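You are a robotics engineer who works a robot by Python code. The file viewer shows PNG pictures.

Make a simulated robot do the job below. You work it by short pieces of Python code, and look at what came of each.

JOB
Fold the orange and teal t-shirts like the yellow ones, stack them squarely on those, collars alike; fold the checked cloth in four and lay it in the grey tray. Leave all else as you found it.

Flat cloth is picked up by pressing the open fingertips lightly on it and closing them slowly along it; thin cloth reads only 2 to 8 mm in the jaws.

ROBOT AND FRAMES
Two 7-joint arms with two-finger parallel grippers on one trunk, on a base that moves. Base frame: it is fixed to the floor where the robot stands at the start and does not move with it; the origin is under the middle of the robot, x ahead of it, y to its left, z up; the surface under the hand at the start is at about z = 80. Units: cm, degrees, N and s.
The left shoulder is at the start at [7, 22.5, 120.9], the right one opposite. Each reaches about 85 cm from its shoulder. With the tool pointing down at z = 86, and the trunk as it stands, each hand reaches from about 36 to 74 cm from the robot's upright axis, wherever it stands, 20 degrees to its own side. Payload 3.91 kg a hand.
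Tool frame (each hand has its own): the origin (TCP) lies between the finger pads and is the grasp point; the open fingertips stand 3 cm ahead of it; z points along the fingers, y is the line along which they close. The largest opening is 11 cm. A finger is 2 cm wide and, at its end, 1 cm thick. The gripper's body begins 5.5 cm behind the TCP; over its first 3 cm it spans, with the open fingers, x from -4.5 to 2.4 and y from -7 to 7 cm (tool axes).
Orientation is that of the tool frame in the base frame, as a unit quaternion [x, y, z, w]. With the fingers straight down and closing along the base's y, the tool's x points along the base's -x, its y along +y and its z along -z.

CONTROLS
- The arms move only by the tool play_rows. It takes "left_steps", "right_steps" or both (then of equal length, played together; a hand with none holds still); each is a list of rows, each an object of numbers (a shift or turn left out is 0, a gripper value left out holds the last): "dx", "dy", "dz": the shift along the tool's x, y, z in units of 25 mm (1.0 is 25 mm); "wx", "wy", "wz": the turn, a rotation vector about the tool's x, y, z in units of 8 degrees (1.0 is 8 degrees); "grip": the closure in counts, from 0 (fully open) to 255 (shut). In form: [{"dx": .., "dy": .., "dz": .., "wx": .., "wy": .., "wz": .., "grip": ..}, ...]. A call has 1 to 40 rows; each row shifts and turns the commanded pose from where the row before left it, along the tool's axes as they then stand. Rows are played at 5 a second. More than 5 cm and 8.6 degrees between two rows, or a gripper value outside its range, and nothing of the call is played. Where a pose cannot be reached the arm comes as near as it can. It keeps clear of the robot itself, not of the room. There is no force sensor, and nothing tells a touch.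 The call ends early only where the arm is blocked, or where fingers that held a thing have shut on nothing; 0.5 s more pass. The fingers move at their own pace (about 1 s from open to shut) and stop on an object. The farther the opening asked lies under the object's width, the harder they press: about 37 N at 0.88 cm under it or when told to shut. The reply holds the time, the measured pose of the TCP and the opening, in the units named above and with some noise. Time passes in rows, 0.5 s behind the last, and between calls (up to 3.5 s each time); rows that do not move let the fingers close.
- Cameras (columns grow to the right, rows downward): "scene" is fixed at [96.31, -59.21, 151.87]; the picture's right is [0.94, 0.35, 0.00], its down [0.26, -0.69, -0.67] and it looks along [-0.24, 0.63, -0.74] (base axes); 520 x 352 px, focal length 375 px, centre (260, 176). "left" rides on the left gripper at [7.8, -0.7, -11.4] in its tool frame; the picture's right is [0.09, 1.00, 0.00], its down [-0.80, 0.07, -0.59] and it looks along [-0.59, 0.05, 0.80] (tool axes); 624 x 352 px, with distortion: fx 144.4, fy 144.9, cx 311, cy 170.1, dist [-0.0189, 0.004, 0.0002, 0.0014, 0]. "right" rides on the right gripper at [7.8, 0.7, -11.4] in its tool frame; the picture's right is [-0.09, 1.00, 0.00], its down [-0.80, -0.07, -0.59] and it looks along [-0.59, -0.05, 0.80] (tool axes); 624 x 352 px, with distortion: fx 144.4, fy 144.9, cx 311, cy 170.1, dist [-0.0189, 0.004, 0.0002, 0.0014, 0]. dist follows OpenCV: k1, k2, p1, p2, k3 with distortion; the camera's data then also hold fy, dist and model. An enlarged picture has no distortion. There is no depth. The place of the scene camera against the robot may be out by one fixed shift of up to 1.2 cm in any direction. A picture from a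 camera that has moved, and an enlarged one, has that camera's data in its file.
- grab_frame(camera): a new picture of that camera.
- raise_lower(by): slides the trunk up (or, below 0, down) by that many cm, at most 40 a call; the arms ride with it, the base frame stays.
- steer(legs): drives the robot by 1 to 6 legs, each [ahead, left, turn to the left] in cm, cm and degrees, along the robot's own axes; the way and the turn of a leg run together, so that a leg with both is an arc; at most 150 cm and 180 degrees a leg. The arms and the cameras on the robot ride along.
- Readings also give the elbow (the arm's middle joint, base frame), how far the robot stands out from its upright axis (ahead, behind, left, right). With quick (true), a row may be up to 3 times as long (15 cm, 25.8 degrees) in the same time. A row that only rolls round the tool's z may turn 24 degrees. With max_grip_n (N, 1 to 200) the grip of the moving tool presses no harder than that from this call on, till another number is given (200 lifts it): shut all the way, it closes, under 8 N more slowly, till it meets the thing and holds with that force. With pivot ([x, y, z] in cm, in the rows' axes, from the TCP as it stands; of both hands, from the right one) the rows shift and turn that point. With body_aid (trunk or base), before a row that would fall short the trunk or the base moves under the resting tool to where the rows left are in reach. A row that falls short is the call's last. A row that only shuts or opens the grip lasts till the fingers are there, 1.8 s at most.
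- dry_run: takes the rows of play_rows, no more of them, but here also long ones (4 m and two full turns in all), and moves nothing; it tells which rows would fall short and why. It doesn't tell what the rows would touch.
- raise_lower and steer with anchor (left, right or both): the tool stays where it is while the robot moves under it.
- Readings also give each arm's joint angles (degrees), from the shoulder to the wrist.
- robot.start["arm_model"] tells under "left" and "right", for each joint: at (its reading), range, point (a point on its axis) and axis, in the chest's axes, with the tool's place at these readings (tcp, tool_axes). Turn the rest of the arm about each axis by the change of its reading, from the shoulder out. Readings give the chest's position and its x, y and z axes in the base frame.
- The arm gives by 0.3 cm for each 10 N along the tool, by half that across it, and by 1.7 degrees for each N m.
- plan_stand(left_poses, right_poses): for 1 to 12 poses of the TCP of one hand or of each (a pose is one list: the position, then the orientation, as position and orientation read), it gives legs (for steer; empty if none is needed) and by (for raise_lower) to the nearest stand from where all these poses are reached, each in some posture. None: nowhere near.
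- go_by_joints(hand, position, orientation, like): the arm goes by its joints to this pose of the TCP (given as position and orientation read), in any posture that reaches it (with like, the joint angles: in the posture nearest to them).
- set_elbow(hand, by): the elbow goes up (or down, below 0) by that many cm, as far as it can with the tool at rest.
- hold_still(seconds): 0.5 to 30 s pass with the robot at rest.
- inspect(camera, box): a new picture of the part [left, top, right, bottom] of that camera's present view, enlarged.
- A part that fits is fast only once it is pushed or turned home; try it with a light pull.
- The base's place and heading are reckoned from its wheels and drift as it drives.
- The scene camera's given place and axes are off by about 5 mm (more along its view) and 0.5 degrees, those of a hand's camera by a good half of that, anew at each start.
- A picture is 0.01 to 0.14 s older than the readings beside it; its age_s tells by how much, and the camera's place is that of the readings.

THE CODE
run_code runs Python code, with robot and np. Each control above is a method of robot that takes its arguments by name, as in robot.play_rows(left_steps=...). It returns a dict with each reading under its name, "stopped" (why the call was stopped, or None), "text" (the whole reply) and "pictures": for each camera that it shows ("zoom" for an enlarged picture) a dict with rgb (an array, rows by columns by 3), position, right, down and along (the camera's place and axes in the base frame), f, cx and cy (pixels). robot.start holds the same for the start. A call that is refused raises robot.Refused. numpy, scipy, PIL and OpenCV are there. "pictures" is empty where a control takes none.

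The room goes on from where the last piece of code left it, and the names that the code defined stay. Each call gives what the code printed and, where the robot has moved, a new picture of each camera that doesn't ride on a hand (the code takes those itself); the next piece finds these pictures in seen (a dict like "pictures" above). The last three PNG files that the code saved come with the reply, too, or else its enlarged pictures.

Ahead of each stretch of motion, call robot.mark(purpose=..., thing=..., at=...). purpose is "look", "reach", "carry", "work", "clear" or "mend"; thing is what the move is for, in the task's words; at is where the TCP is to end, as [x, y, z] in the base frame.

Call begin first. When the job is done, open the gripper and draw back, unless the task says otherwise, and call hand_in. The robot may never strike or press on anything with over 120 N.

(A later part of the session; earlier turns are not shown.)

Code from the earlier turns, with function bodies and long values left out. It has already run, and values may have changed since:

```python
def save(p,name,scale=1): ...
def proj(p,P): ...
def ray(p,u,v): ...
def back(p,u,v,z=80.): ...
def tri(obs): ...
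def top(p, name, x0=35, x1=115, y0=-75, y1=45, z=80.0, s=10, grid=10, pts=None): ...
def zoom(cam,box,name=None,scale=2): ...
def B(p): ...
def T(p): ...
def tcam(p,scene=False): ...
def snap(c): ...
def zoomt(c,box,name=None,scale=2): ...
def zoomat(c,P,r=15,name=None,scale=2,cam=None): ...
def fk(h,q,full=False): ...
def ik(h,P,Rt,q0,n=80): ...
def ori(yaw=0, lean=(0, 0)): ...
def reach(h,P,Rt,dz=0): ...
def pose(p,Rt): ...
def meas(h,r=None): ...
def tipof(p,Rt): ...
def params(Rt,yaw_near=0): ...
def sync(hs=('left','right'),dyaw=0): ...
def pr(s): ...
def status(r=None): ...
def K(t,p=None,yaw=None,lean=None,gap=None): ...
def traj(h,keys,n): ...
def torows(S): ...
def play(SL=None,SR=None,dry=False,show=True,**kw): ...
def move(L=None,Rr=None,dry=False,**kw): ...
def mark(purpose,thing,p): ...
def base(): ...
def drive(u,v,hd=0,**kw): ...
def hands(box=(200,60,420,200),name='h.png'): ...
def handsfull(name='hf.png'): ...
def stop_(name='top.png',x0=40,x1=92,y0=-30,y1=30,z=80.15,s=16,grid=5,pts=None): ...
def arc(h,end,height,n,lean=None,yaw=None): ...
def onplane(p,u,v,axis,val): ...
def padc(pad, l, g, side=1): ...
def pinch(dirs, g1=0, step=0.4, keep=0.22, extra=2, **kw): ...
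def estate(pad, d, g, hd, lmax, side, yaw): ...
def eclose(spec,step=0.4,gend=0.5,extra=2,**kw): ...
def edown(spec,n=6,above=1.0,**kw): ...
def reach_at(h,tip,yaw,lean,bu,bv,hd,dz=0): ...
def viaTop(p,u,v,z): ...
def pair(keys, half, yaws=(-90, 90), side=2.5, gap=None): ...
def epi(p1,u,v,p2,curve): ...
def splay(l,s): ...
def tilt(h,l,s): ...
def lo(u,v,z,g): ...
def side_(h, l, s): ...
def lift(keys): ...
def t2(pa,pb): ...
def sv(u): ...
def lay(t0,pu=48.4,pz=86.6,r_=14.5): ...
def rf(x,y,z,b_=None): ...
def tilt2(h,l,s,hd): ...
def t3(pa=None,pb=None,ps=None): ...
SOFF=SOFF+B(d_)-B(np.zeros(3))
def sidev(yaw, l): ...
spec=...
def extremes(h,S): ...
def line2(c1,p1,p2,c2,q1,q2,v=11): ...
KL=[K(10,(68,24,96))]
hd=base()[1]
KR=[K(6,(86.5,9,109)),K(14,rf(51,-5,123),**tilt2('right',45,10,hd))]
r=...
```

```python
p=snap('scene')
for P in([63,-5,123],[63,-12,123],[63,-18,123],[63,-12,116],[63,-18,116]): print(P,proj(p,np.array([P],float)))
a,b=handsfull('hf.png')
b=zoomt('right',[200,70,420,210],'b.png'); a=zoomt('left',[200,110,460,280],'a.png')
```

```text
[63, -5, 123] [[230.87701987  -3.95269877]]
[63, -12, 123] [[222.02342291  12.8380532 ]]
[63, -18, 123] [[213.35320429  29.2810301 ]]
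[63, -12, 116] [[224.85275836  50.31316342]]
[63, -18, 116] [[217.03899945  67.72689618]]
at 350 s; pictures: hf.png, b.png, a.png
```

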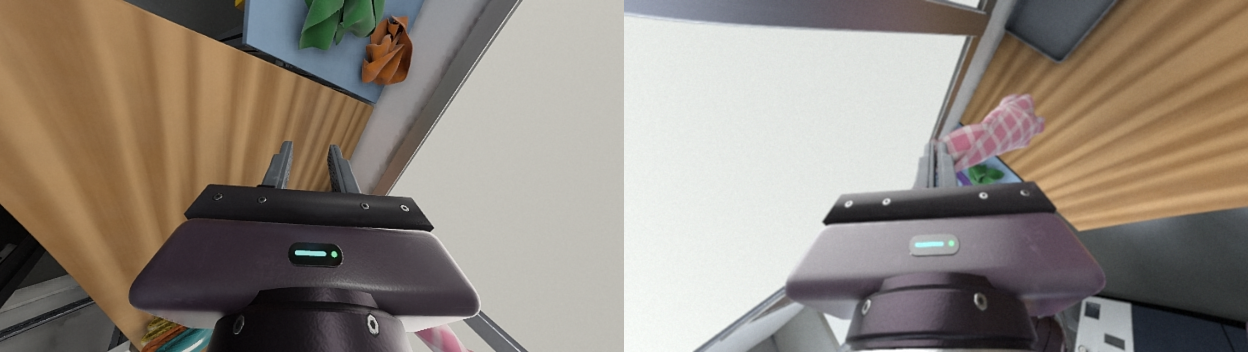

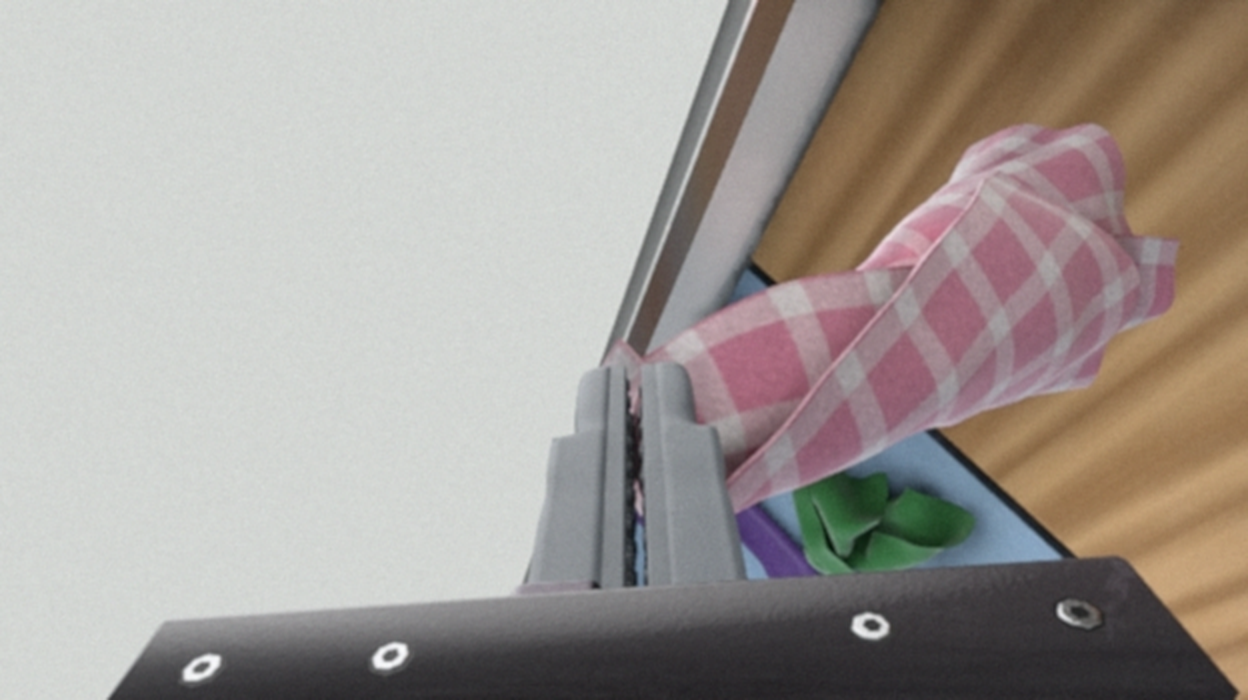

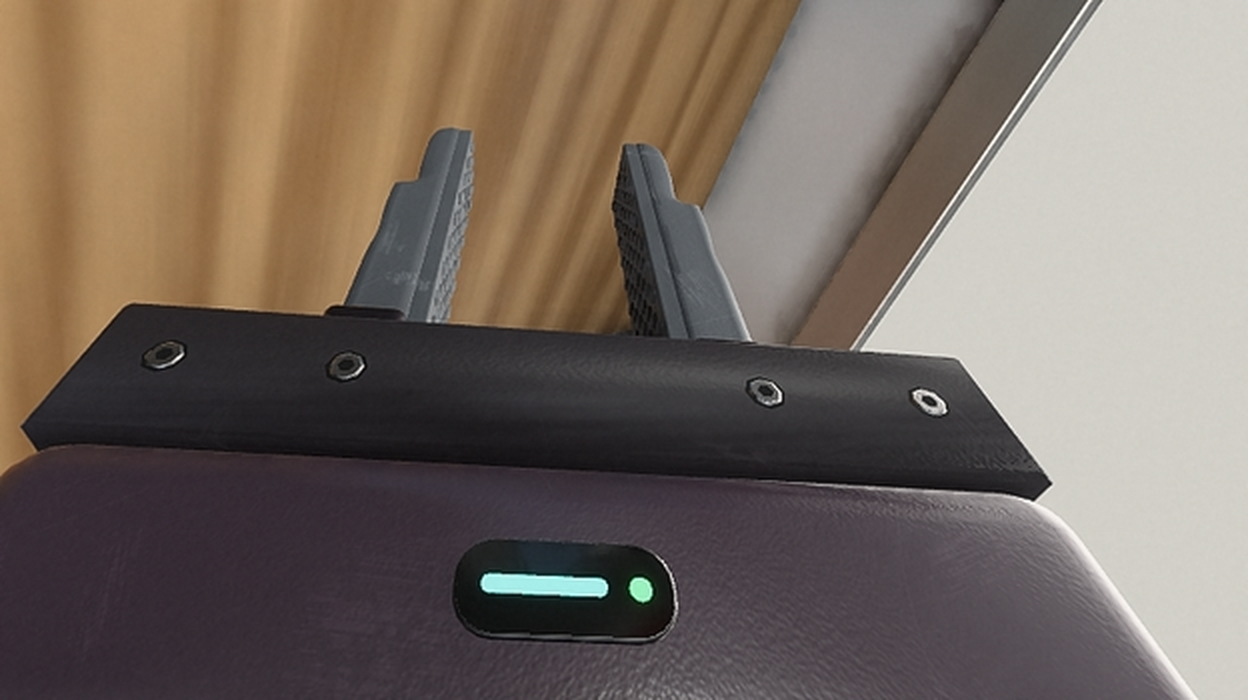

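```python
s=zoomt('scene',[280,0,380,100],'s.png'); b=zoomt('right',[320,85,440,165],'b.png'); a=zoomt('left',[380,290,500,352],'a.png')
```

```text
at 350 s; pictures: s.png, b.png, a.png
```

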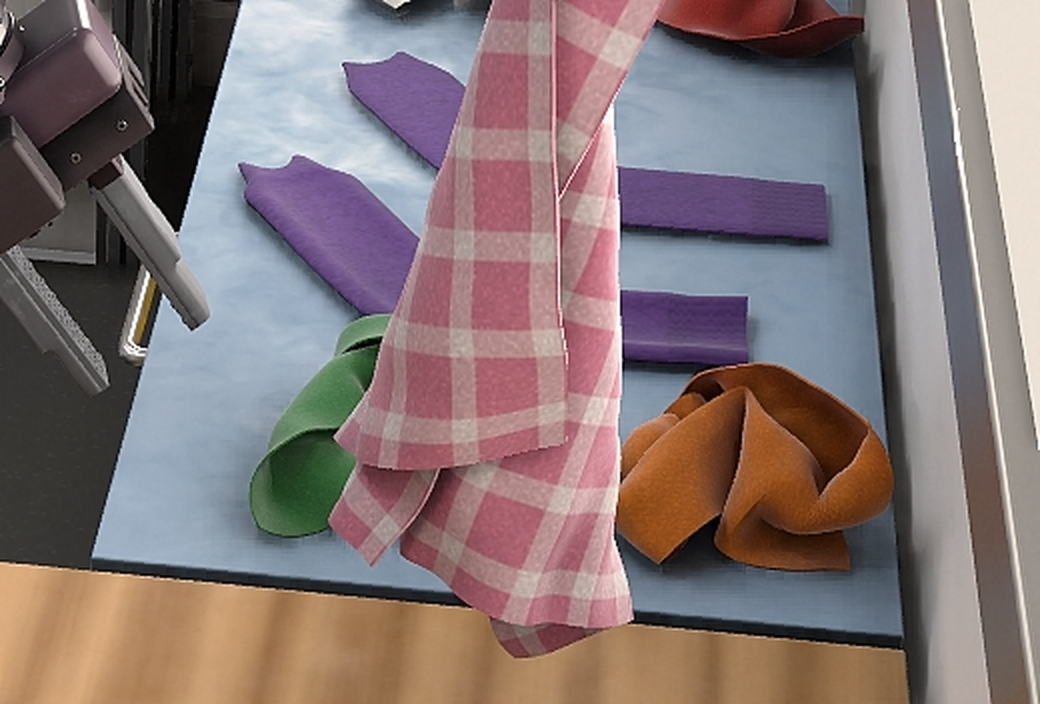

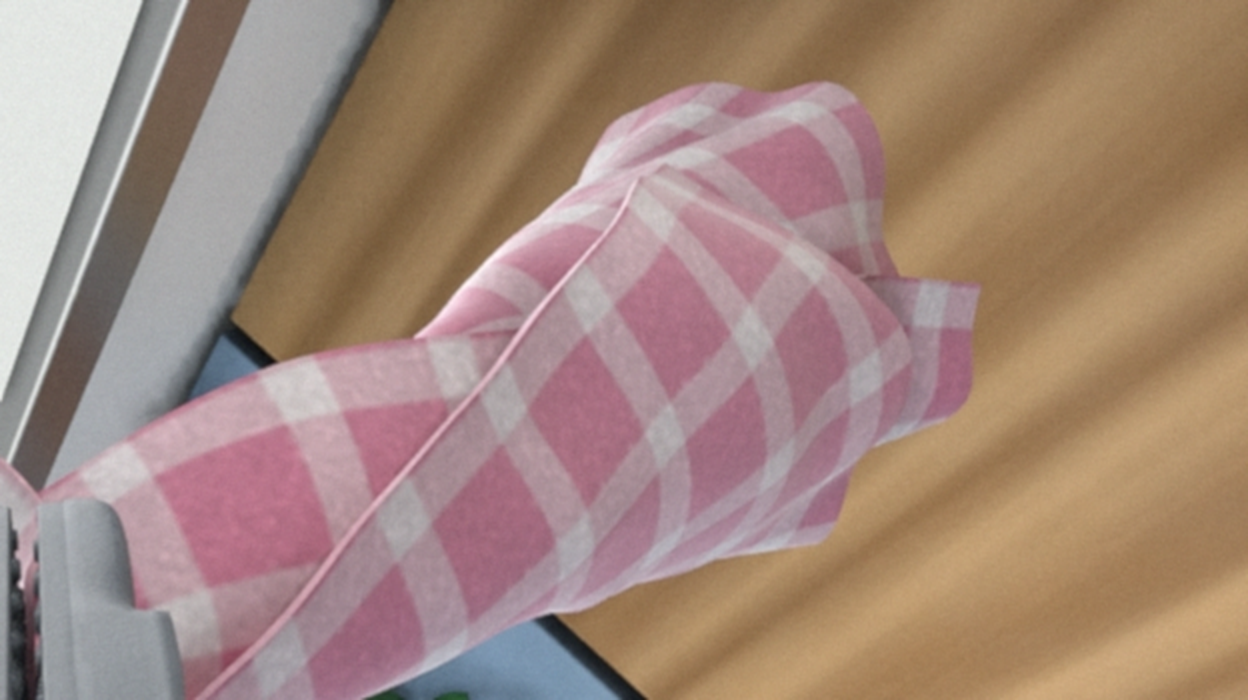

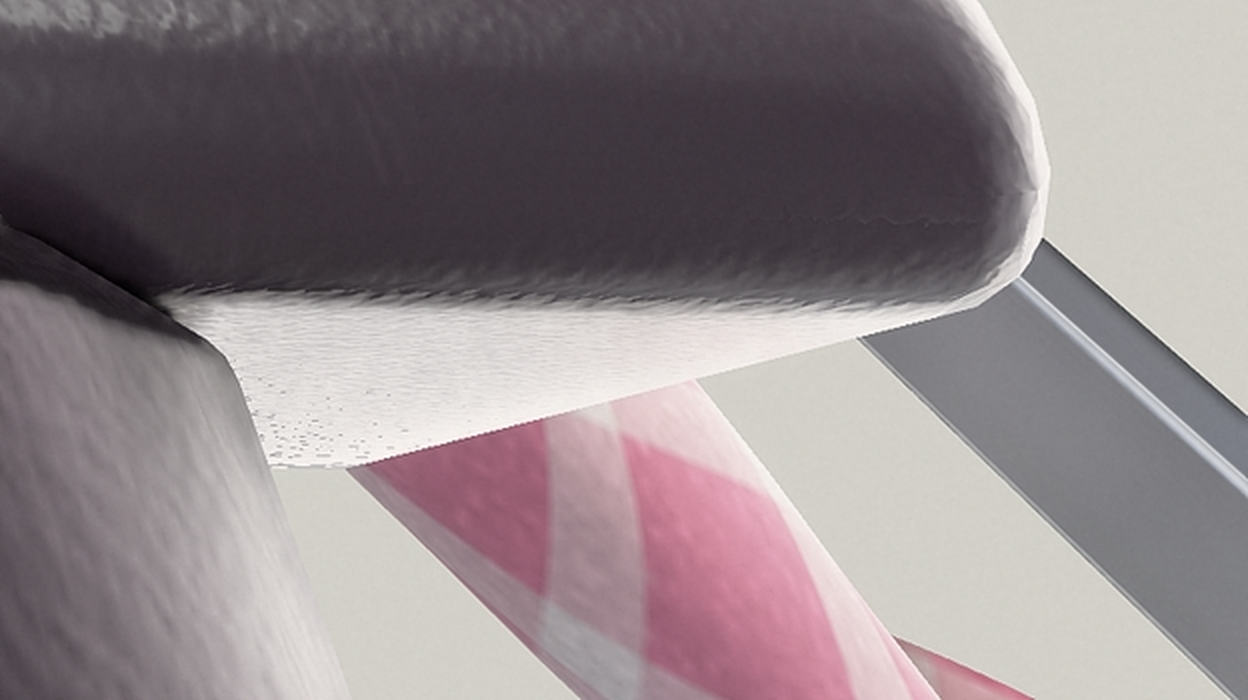

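```python
print('K1',t3(None,(665,164),(566,441)))
for pb,ps in(((652,215),(548,418)),((588,300),(548,345)),((503,405),(545,248)),((402,520),(540,145)),((280,660),(538,35)),((808,258),(462,430)),((750,335),(460,343)),((662,435),(463,247)),((572,545),(465,145))): print(t3(None,pb,ps))
print('K2',t3(None,(979,284),(371,566)),t3(None,(930,302),(385,520)))
print('edge2',t3(None,(302,392),(615,45)),t3(None,(452,365),(580,135)))
print('low',t3(None,(835,83),(520,657)),t3(None,(710,83),(632,620)))
```

```text
K1 (array([ 84.93,   4.36, 106.  ]), [0.35, 0.35])
(array([ 84.33,   5.  , 106.4 ]), [0.42, 0.42])
(array([ 83.94,   6.02, 108.37]), [0.34, 0.34])
(array([ 83.41,   7.1 , 111.06]), [0.34, 0.34])
(array([ 82.89,   8.37, 113.78]), [0.41, 0.41])
(array([ 82.43,  10.55, 116.26]), [0.45, 0.45])
(array([ 81.64,   3.88, 106.3 ]), [0.43, 0.43])
(array([ 81.21,   4.26, 109.1 ]), [0.43, 0.43])
(array([ 80.9 ,   5.07, 111.85]), [0.4, 0.4])
(array([ 80.52,   5.75, 114.74]), [0.35, 0.35])
K2 (array([ 79.2 ,   4.48, 100.48]), [0.43, 0.43]) (array([ 79.54,   4.67, 102.21]), [0.47, 0.47])
edge2 (array([ 84.35,   4.04, 118.9 ]), [0.32, 0.32]) (array([ 83.68,   4.05, 116.14]), [0.21, 0.21])
low (array([84.65,  4.25, 97.64]), [0.4, 0.4]) (array([87.51,  5.59, 98.5 ]), [0.4, 0.4])
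at 350 s; pictures: none, as the robot has not moved
```

```python
mark('carry','checked cloth',(63,-11,123))
r=drive(12,-6,0)
s=zoomt('scene',[130,0,330,150],'s.png')
```

```text
t 352.7 stopped None base [13.58, -3.3, 11.7] chest z 120.65
  left tip [54.05 11.94 96.06] ang [-94.4 -34.6   2.8] gap 3.82 | cmd [ 54.05  11.94  96.06 -94.41 -34.56   2.83   4.  ] q [90.1, 61.1, -87.3, 144.2, -83.7, -31.7, 76.1]
  right tip [ 63.05 -11.   123.09] ang [100.4 -44.2  -8.3] gap 0.2 | cmd [ 63.05 -11.   123.09 100.42 -44.22  -8.27   0.  ] q [147.9, 31.6, -103.5, 116.2, -72.0, 7.9, 77.9]
(array([12.68039765, -5.8748545 ]), 0.5)
at 354 s; pictures: scene, s.png
```

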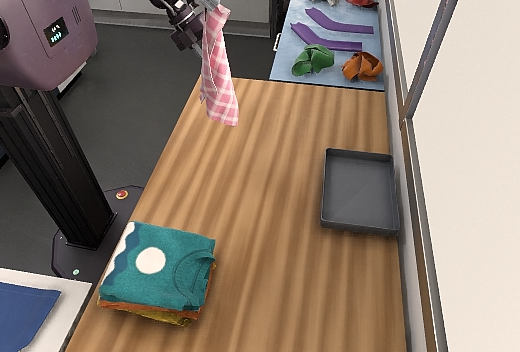

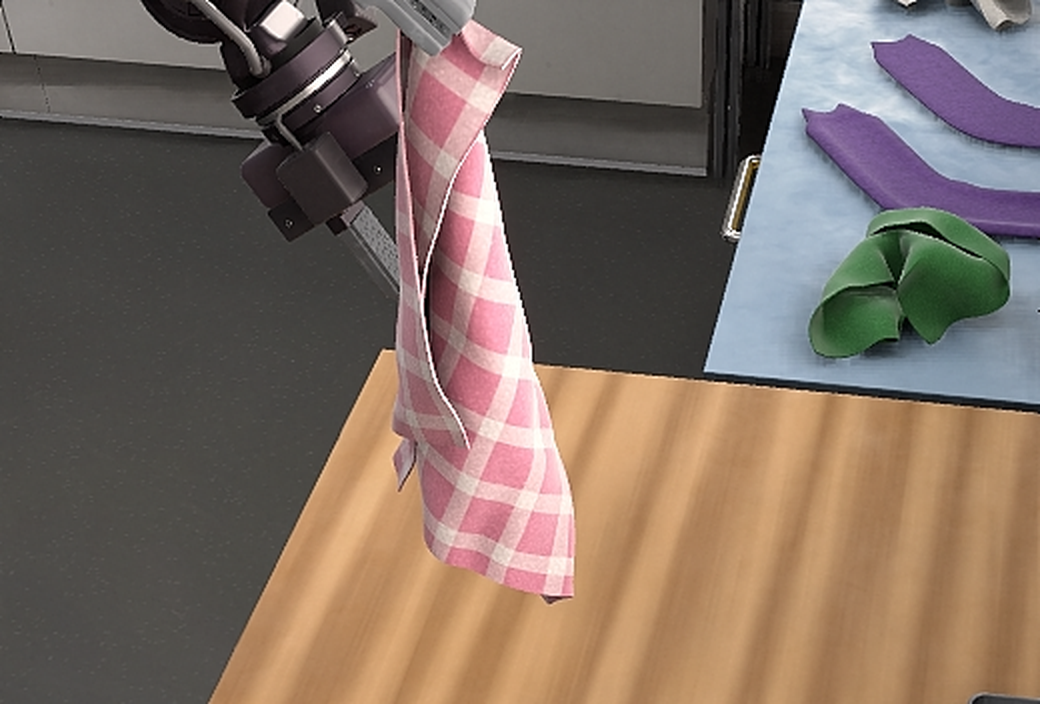

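```python
b0_,h0=base()
for lean in((0,80),(-25,70),(-45,55),(0,60),(-30,50)):
    print(lean,reach_at('left',(61,-8,99),-90,lean,*b0_,h0),reach_at('left',(58,3,99),-90,lean,*b0_,h0))
for yaw,lean in((195,(-30,-10)),(195,(-10,-25)),(270,(-10,-20)),(340,(0,-20)),(340,(-20,-20))):
    print(yaw,lean,reach_at('right',(63,-12,116),yaw,lean,*b0_,h0))
KR=[K(14,(63,-12,117),yaw=195,lean=(-25,-15))]
KL=[K(14,(57,6,100),yaw=-90,lean=(-22,68),gap=4)]
r=move(KL,KR,dry=True)
```

```text
(0, 80) (array([ 62.,  51., -81., 100., -19.,  37.,  57.]), np.float64(0.02)) (array([ 66.,  69., -89., 105., -15.,  49.,  56.]), np.float64(0.0))
(-25, 70) (array([  77.,   58., -103.,  117.,   -1.,    8.,   50.]), np.float64(0.01)) (array([  87.,   78., -115.,  122.,   -1.,   23.,   46.]), np.float64(0.0))
(-45, 55) (array([  85.,   55., -115.,  128.,    9.,  -23.,   37.]), np.float64(0.01)) (array([  97.,   81., -130.,  135.,    7.,   -5.,   29.]), np.float64(0.01))
(0, 60) (array([ 82.,  49., -91., 104., -32.,  26.,  64.]), np.float64(0.01)) (array([  89.,   68., -100.,  111.,  -33.,   37.,   57.]), np.float64(0.0))
(-30, 50) (array([  93.,   54., -108.,  124.,  -17.,  -12.,   58.]), np.float64(0.03)) (array([ 102.,   78., -118.,  132.,  -18.,    1.,   48.]), np.float64(0.02))
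195 (-30, -10) (array([129.,  35., -94., 113., -79.,   9., -24.]), np.float64(0.0))
195 (-10, -25) (array([122.,  40., -93., 100., -75.,  30., -35.]), np.float64(0.0))
270 (-10, -20) (array([ 131.,   36., -103.,   99.,  -72.,   33., -108.]), np.float64(0.0))
340 (0, -20) (array([ 146.,   25., -131.,   94.,  -47.,   56., -170.]), np.float64(0.01))
340 (-20, -20) (array([ 139.,   39., -111.,  110.,  -61.,   26., -170.]), np.float64(0.01))
left rows 14 max step 0.65 max turn 4.77
right rows 14 max step 0.63 max turn 6.64
every row is in reach
at 358 s; pictures: scene
```

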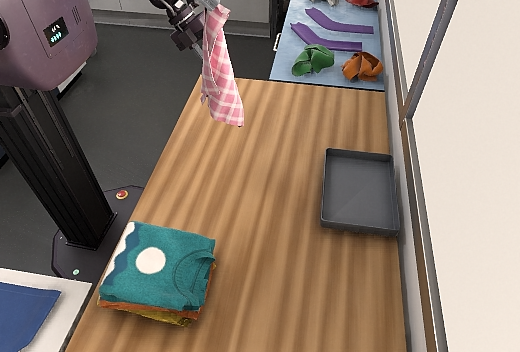

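```python
mark('reach','checked cloth',(57,6,100))
r=move(KL,KR)
s=zoomt('scene',[140,10,320,170],'s.png'); a=zoomt('left',[200,60,440,230],'a.png'); b=zoomt('right',[190,60,430,220],'b.png')
```

```text
t 361.6 stopped None base [13.58, -3.29, 11.7] chest z 120.69
  left tip [ 56.99   6.04 100.  ] ang [-90.1 -22.   67.9] gap 3.82 | cmd [ 57.   6. 100. -90. -22.  68.   4.] q [58.4, 85.0, -78.5, 123.4, -14.2, 28.1, 45.0]
  right tip [ 62.98 -11.99 116.99] ang [195.1 -25.1 -15.2] gap 0.2 | cmd [ 63. -12. 117. 195. -25. -15.   0.] q [146.9, 35.2, -115.4, 112.1, -59.0, 23.9, -21.3]
at 362 s; pictures: scene, s.png, a.png, b.png
```

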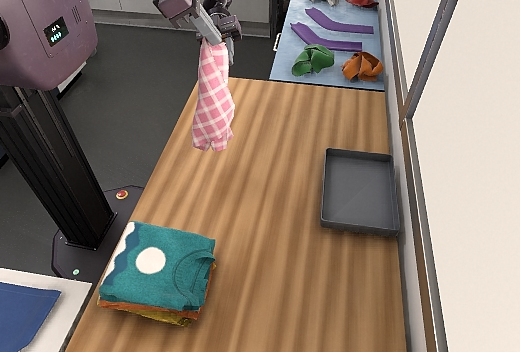

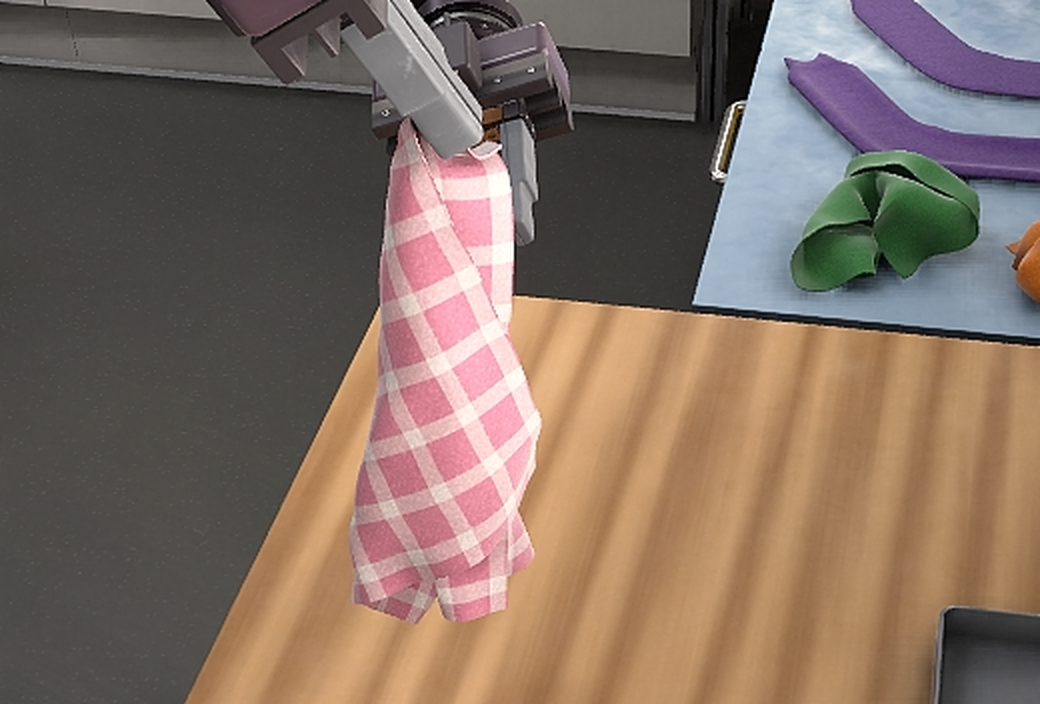

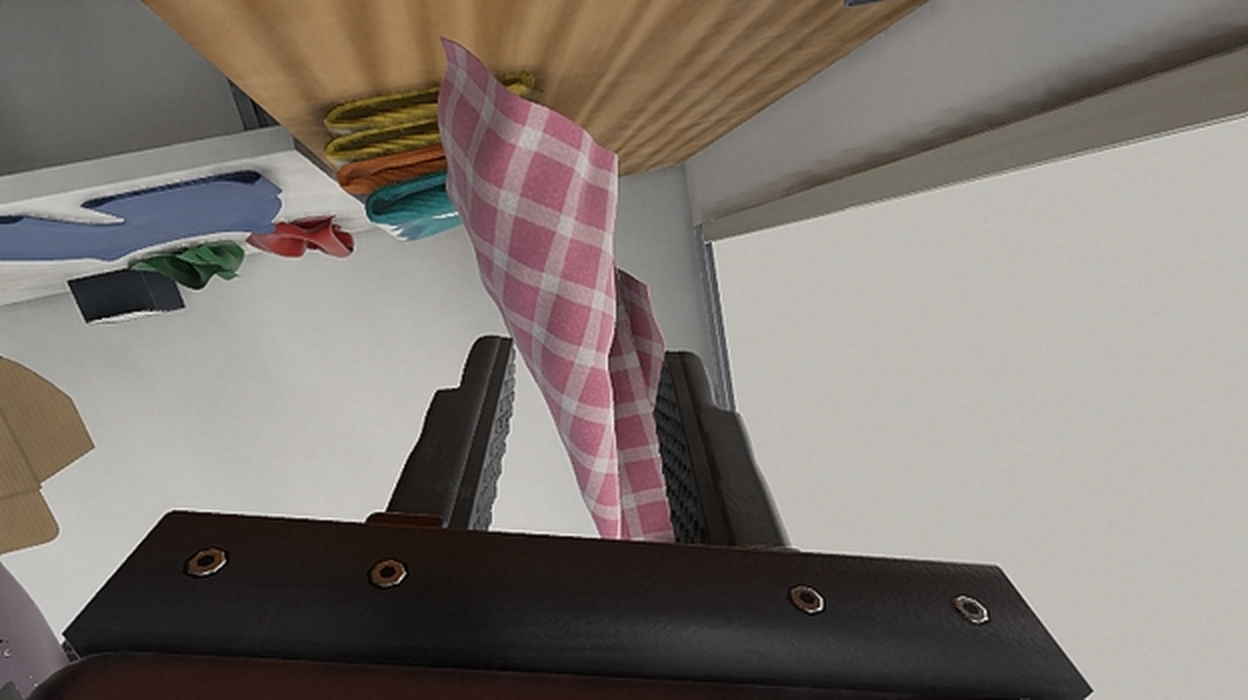

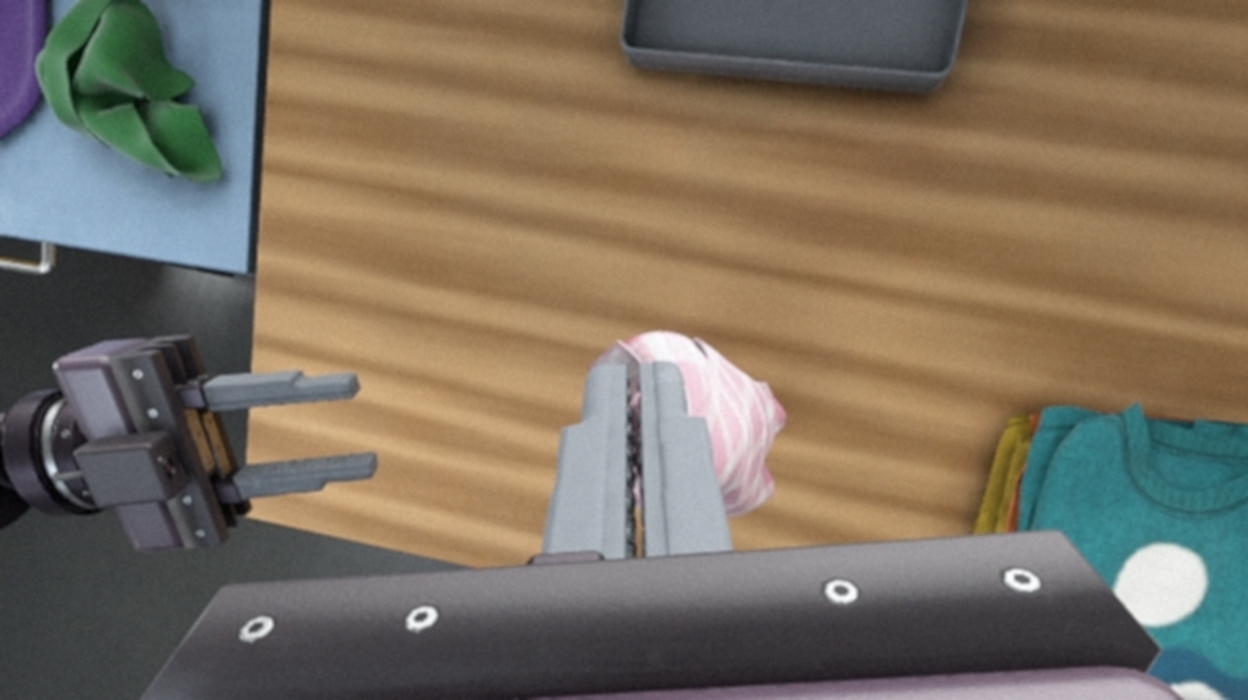

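```python
s=zoomt('scene',[170,85,260,160],'s.png'); a=zoomt('left',[250,60,390,145],'a.png'); a2=zoomt('left',[270,115,390,200],'b.png')
print(a['position'],s['position'])
```

```text
[53.76657381 21.84267477 97.27      ] [ 80.06690566 -74.06634684 151.87      ]
at 362 s; pictures: s.png, a.png, b.png
```

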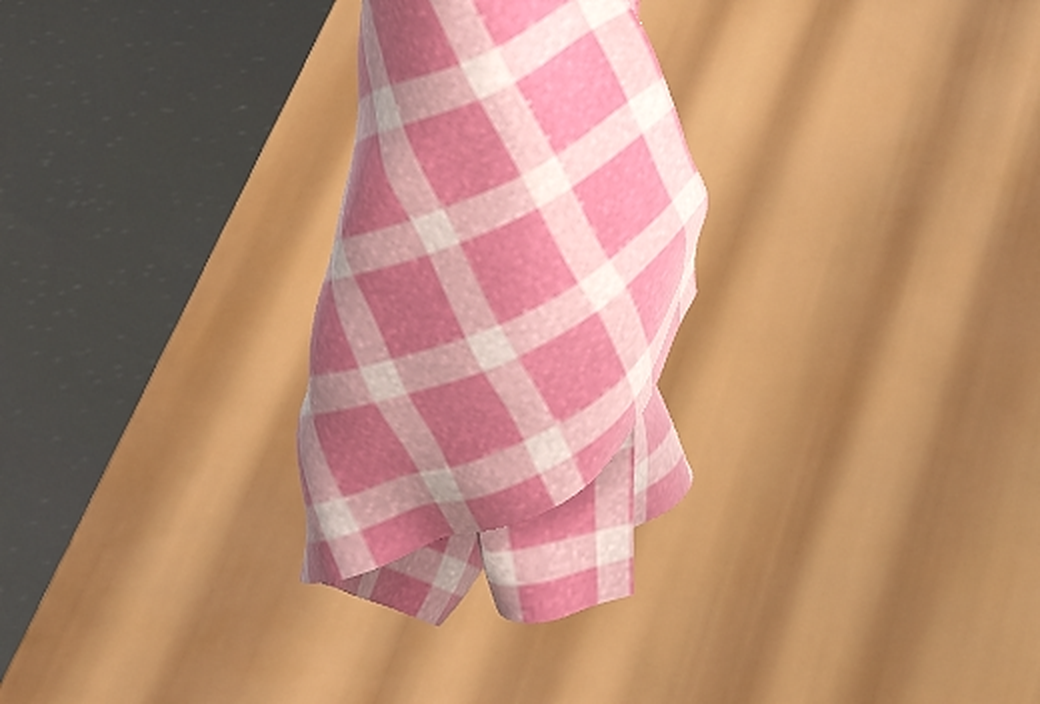

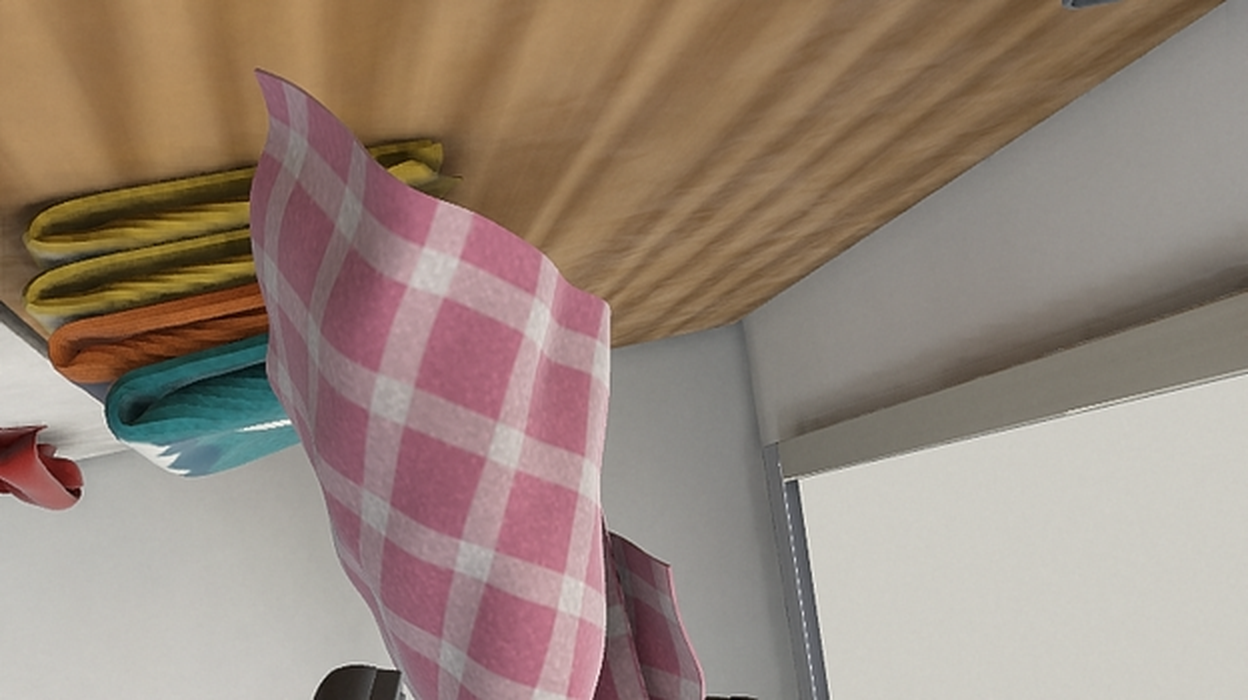

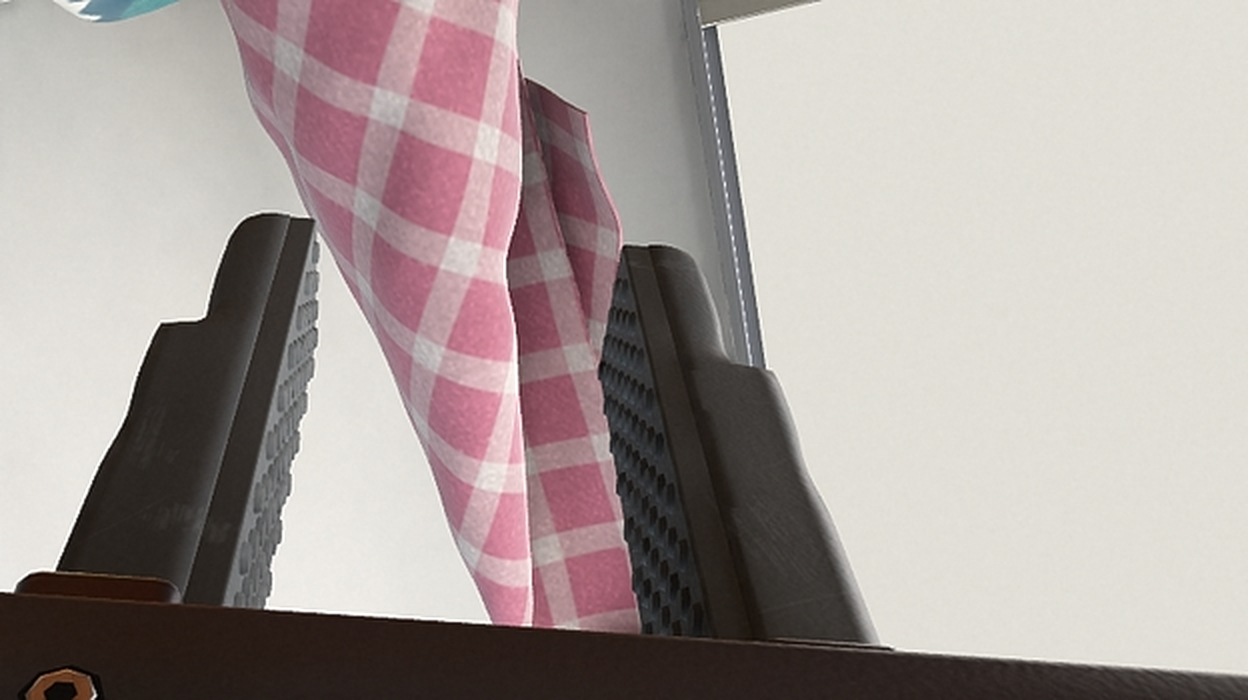

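```python
def tt(*o):
    P,e=tri([(c,x/2,y/2) for c,x,y in o]); return np.round(P,2),e
print('low',tt((a,257,68),(s,440,625)))
print('K1',tt((a2,588,112),(s,696,290)))
print('hem',tt((a2,622,240),(s,707,192)))
print('bulge',tt((a,608,303),(s,692,475)))
print('K2 at v=-14',onplane(s,633/2,595/2,1,-14),onplane(s,633/2,595/2,1,-12))
for q in((432,270),(388,398),(373,515),(540,322),(505,445),(473,562)): print(np.round(onplane(a,q[0]/2,q[1]/2,1,-9),2))
for q in((603,285),(548,182),(485,72),(492,348),(433,232),(548,450),(443,487),(650,107)): print(np.round(onplane(s,q[0]/2,q[1]/2,1,-16),2))
s3=zoomt('scene',[180,20,250,80],'s.png'); b=zoomt('right',[280,115,360,175],'b.png')
```

```text
low (array([56.23, -9.34, 86.13]), [0.69, 0.69])
K1 (array([63.77, -9.17, 98.61]), [0.61, 0.61])
hem (array([ 64.37,  -9.94, 102.19]), [0.6, 0.6])
bulge (array([63.23, -8.71, 92.2 ]), [0.6, 0.6])
K2 at v=-14 [ 62.32534006 -14.          92.70404928] [ 61.73460776 -12.          90.73402933]
[59.78 -9.   90.71]
[58.02 -9.   93.28]
[56.97 -9.   95.83]
[62.14 -9.   92.28]
[60.63 -9.   94.88]
[59.16 -9.   97.46]
[ 62.87 -16.   103.88]
[ 61.87 -16.   106.49]
[ 60.77 -16.   109.13]
[ 60.19 -16.   101.77]
[ 59.19 -16.   104.83]
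[ 61.23 -16.    98.94]
[ 58.61 -16.    97.43]
[ 64.21 -16.   108.68]
at 362 s; pictures: s.png, b.png
```

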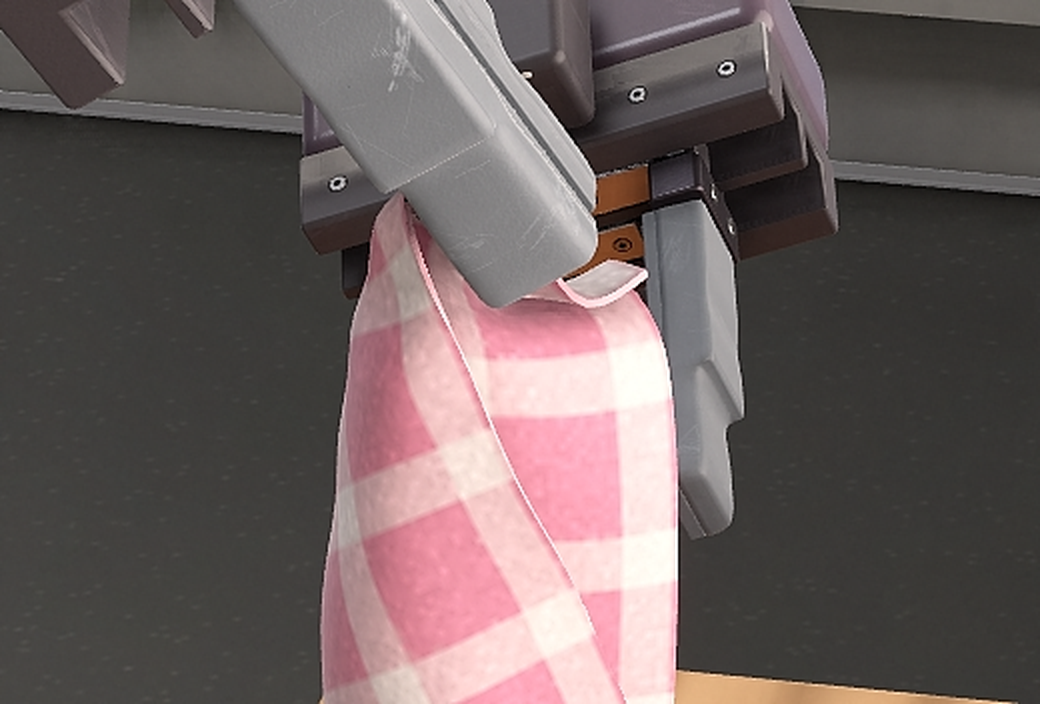

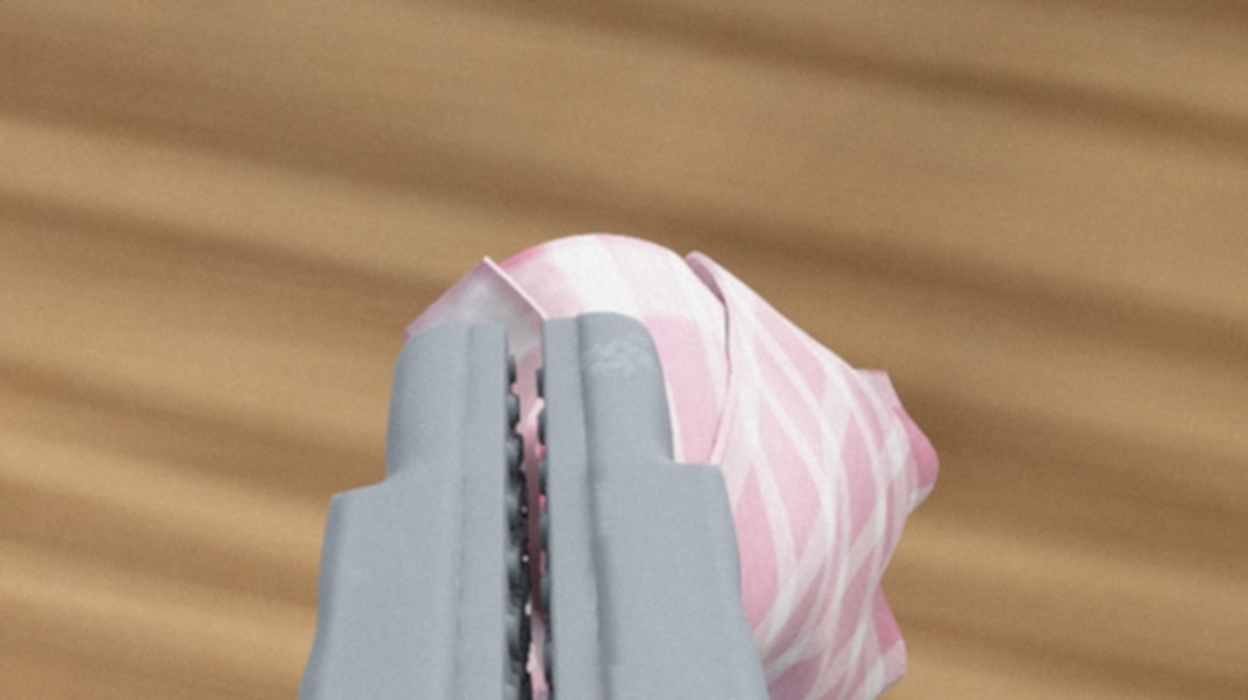

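```python
p_,Rt=meas('right'); tip=p_+3*Rt[:,2]
c1=tip+Rt[:,0]*0.9-Rt[:,1]*np.sign(Rt[1,1])*1.0; c2=tip-Rt[:,0]*0.9-Rt[:,1]*np.sign(Rt[1,1])*1.0
print(c1,c2,2*proj(s3,np.array([c1,c2])))
print('Btip',tt((b,487,257),(s3,647,270)))
for q in((887,372),(860,370),(938,465),(905,670)):
    print(q,[tt((b,*q),(s,*w)) for w in((633,595),(510,622),(560,503),(345,578))])
```

```text
[ 64.0412794  -12.75814094 117.27277038] [ 62.49321569 -13.1116074  116.42509108] [[684.14685929 311.10957755]
 [585.55740261 364.50655991]]
Btip (array([ 63.8 , -11.57, 117.41]), [0.6, 0.6])
(887, 372) [(array([ 63.73, -16.09,  94.98]), [0.76, 0.76]), (array([ 62.37, -16.62,  94.67]), [2.21, 2.21]), (array([ 63.  , -16.24,  98.01]), [1.48, 1.48]), (array([ 60.74, -17.36,  97.01]), [4.0, 4.0])]
(860, 370) [(array([ 63.61, -15.54,  94.45]), [0.8, 0.8]), (array([ 62.24, -16.07,  94.15]), [2.27, 2.27]), (array([ 62.89, -15.73,  97.55]), [1.53, 1.53]), (array([ 60.6 , -16.86,  96.57]), [4.07, 4.07])]
(938, 465) [(array([ 63.03, -17.31,  95.91]), [0.27, 0.27]), (array([ 61.64, -17.75,  95.33]), [1.16, 1.16]), (array([ 62.35, -17.32,  98.69]), [0.52, 0.52]), (array([ 60.01, -18.3 ,  97.25]), [2.97, 2.97])]
(905, 670) [(array([ 60.82, -17.44,  96.16]), [2.48, 2.48]), (array([ 59.26, -17.69,  94.98]), [1.11, 1.11]), (array([ 60.23, -17.32,  98.6 ]), [1.53, 1.53]), (array([ 57.53, -18.  ,  96.17]), [0.82, 0.82])]
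at 362 s; pictures: none, as the robot has not moved
```

```python
d_=np.mean([c1-back(s3,597/2,250/2,c1[2]),c2-back(s3,497/2,308/2,c2[2])],0); print(d_)
SOFF=SOFF+B(d_)-B(np.zeros(3))
for c in(s,s3): c['position']=np.array(c['position'])+d_
print('K2',tt((b,887,372),(s,633,595)),'K1',tt((a2,588,112),(s,696,290)),'low',tt((a,257,68),(s,440,625)),'bulge',tt((a,608,303),(s,692,475)))
KR=[K(12,(62,-12,119.5),yaw=275,lean=(-8,-15))]
KL=[K(12,(60,0,98),yaw=-90,lean=(-18,70))]
r=move(KL,KR,dry=True)
```

```text
[ 1.78251644 -1.54440633  0.        ]
K2 (array([ 64.36, -15.97,  93.15]), [0.12, 0.12]) K1 (array([ 65.07, -11.17,  98.77]), [0.03, 0.03]) low (array([ 57.05, -10.33,  85.59]), [0.04, 0.04]) bulge (array([ 64.36, -10.21,  91.95]), [0.01, 0.01])
left rows 12 max step 0.87 max turn 0.35
right rows 12 max step 0.34 max turn 6.63
every row is in reach
at 362 s; pictures: scene
```

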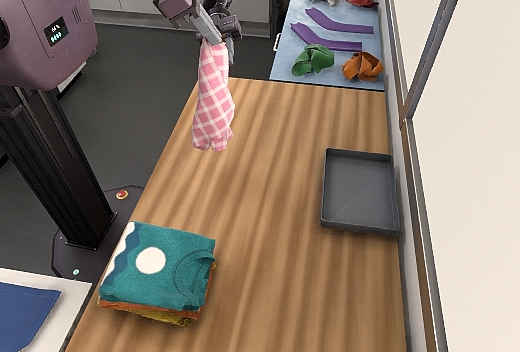

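```python
KR=[K(12,(59,-13,119.5),yaw=280,lean=(0,-30))]
KL=[K(12,(61.5,-1,97.5),yaw=-90,lean=(-10,72))]
r=move(KL,KR,dry=True)
if 'every row' in r['text']:
    mark('reach','checked cloth',(61.5,-1,97.5))
    r=move(KL,KR)
    s=zoomt('scene',[160,60,270,160],'s.png'); a=zoomt('left',[220,70,400,200],'a.png'); b=zoomt('right',[220,60,400,190],'b.png')
```

```text
left rows 12 max step 1.09 max turn 0.99
right rows 12 max step 0.53 max turn 6.96
every row is in reach
t 364.9 stopped None base [13.58, -3.3, 11.7] chest z 120.6
  left tip [61.5  -1.02 97.54] ang [-89.9 -10.3  71.9] gap 3.82 | cmd [ 61.5  -1.   97.5 -90.  -10.   72.    4. ] q [63.1, 63.6, -80.8, 107.3, -21.4, 31.6, 50.1]
  right tip [ 58.99 -13.03 119.55] ang [280.   0. -30.] gap 0.2 | cmd [ 59.  -13.  119.5 280.    0.  -30.    0. ] q [149.1, 40.0, -123.5, 102.7, -49.5, 55.8, -107.8]
at 367 s; pictures: scene, s.png, a.png, b.png
```

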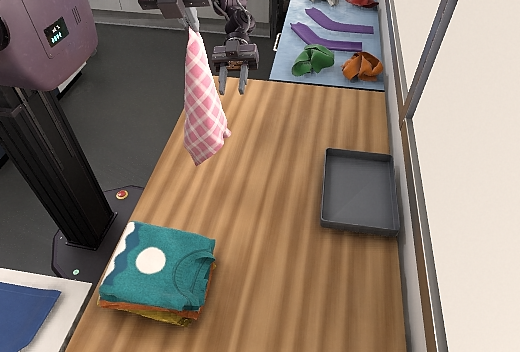

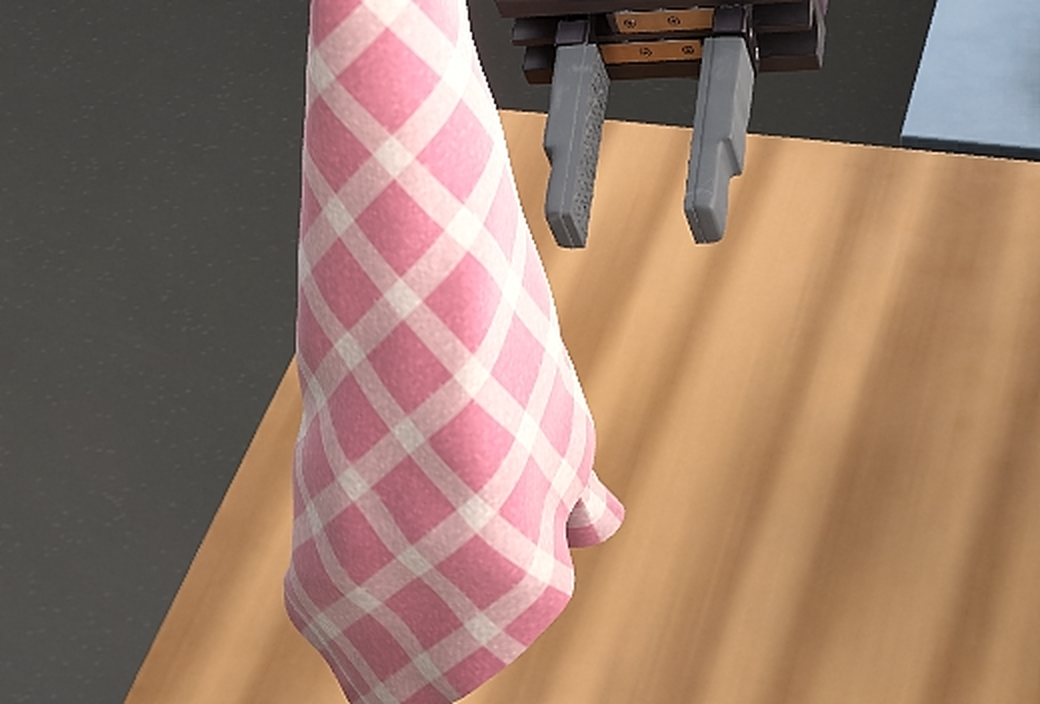

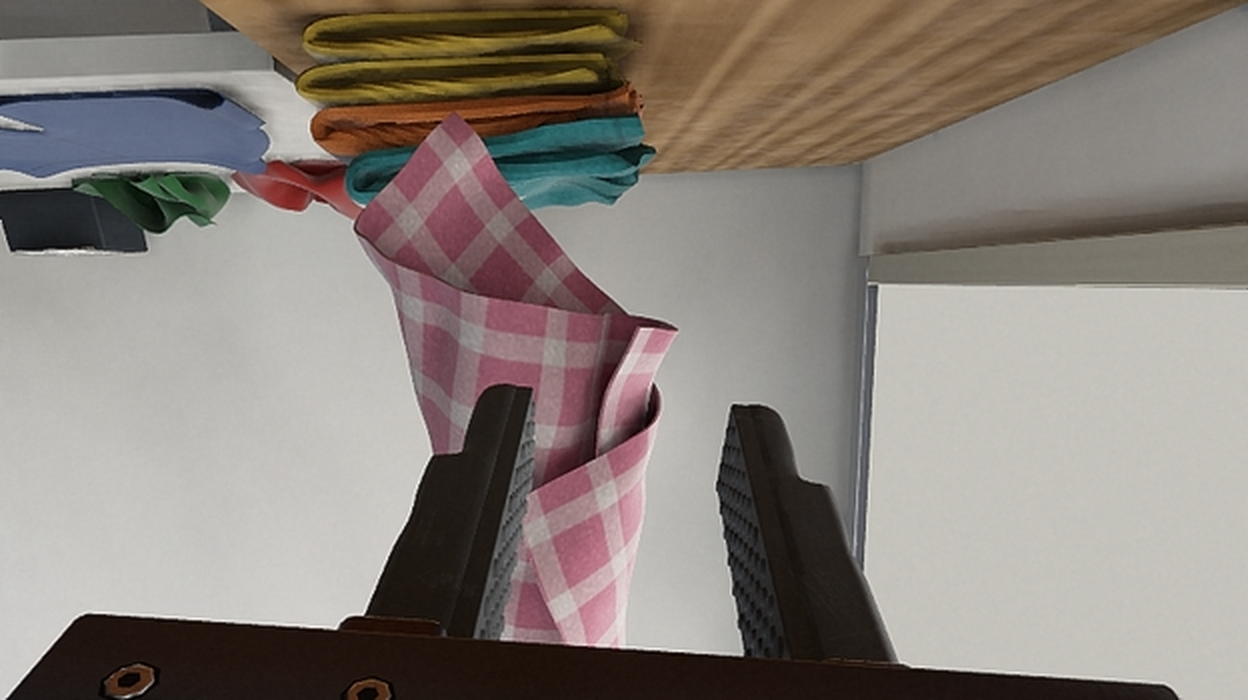

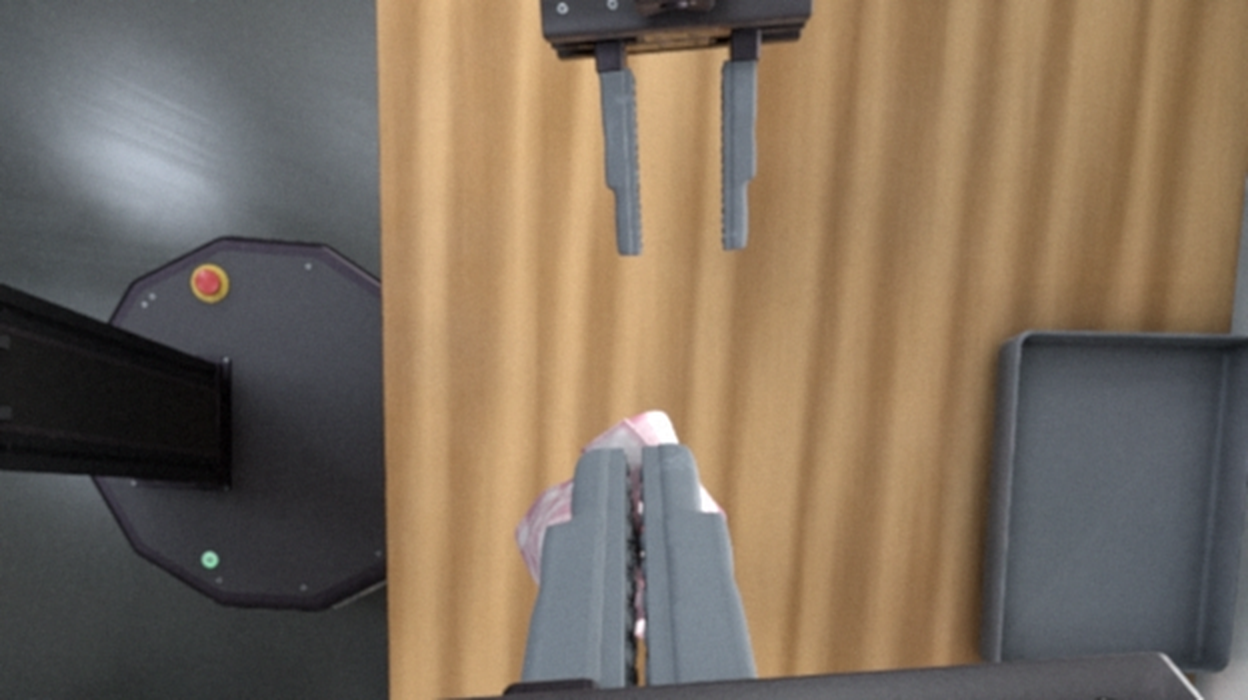

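```python
a=zoomt('left',[280,115,350,165],'a.png'); s=zoomt('scene',[205,115,245,150],'s.png'); 
for i in range(4):
    q=zoomt('left',[280,115,350,165]); m=(q['rgb'][...,0].astype(int)-q['rgb'][...,1]>25); ys,xs=np.nonzero(m[:160]); print(xs.max(),ys[xs.argmax()])
b=zoomt('right',[280,125,350,175],'b.png')
```

```text
350 109
350 109
350 109
350 109
at 367 s; pictures: a.png, s.png, b.png
```

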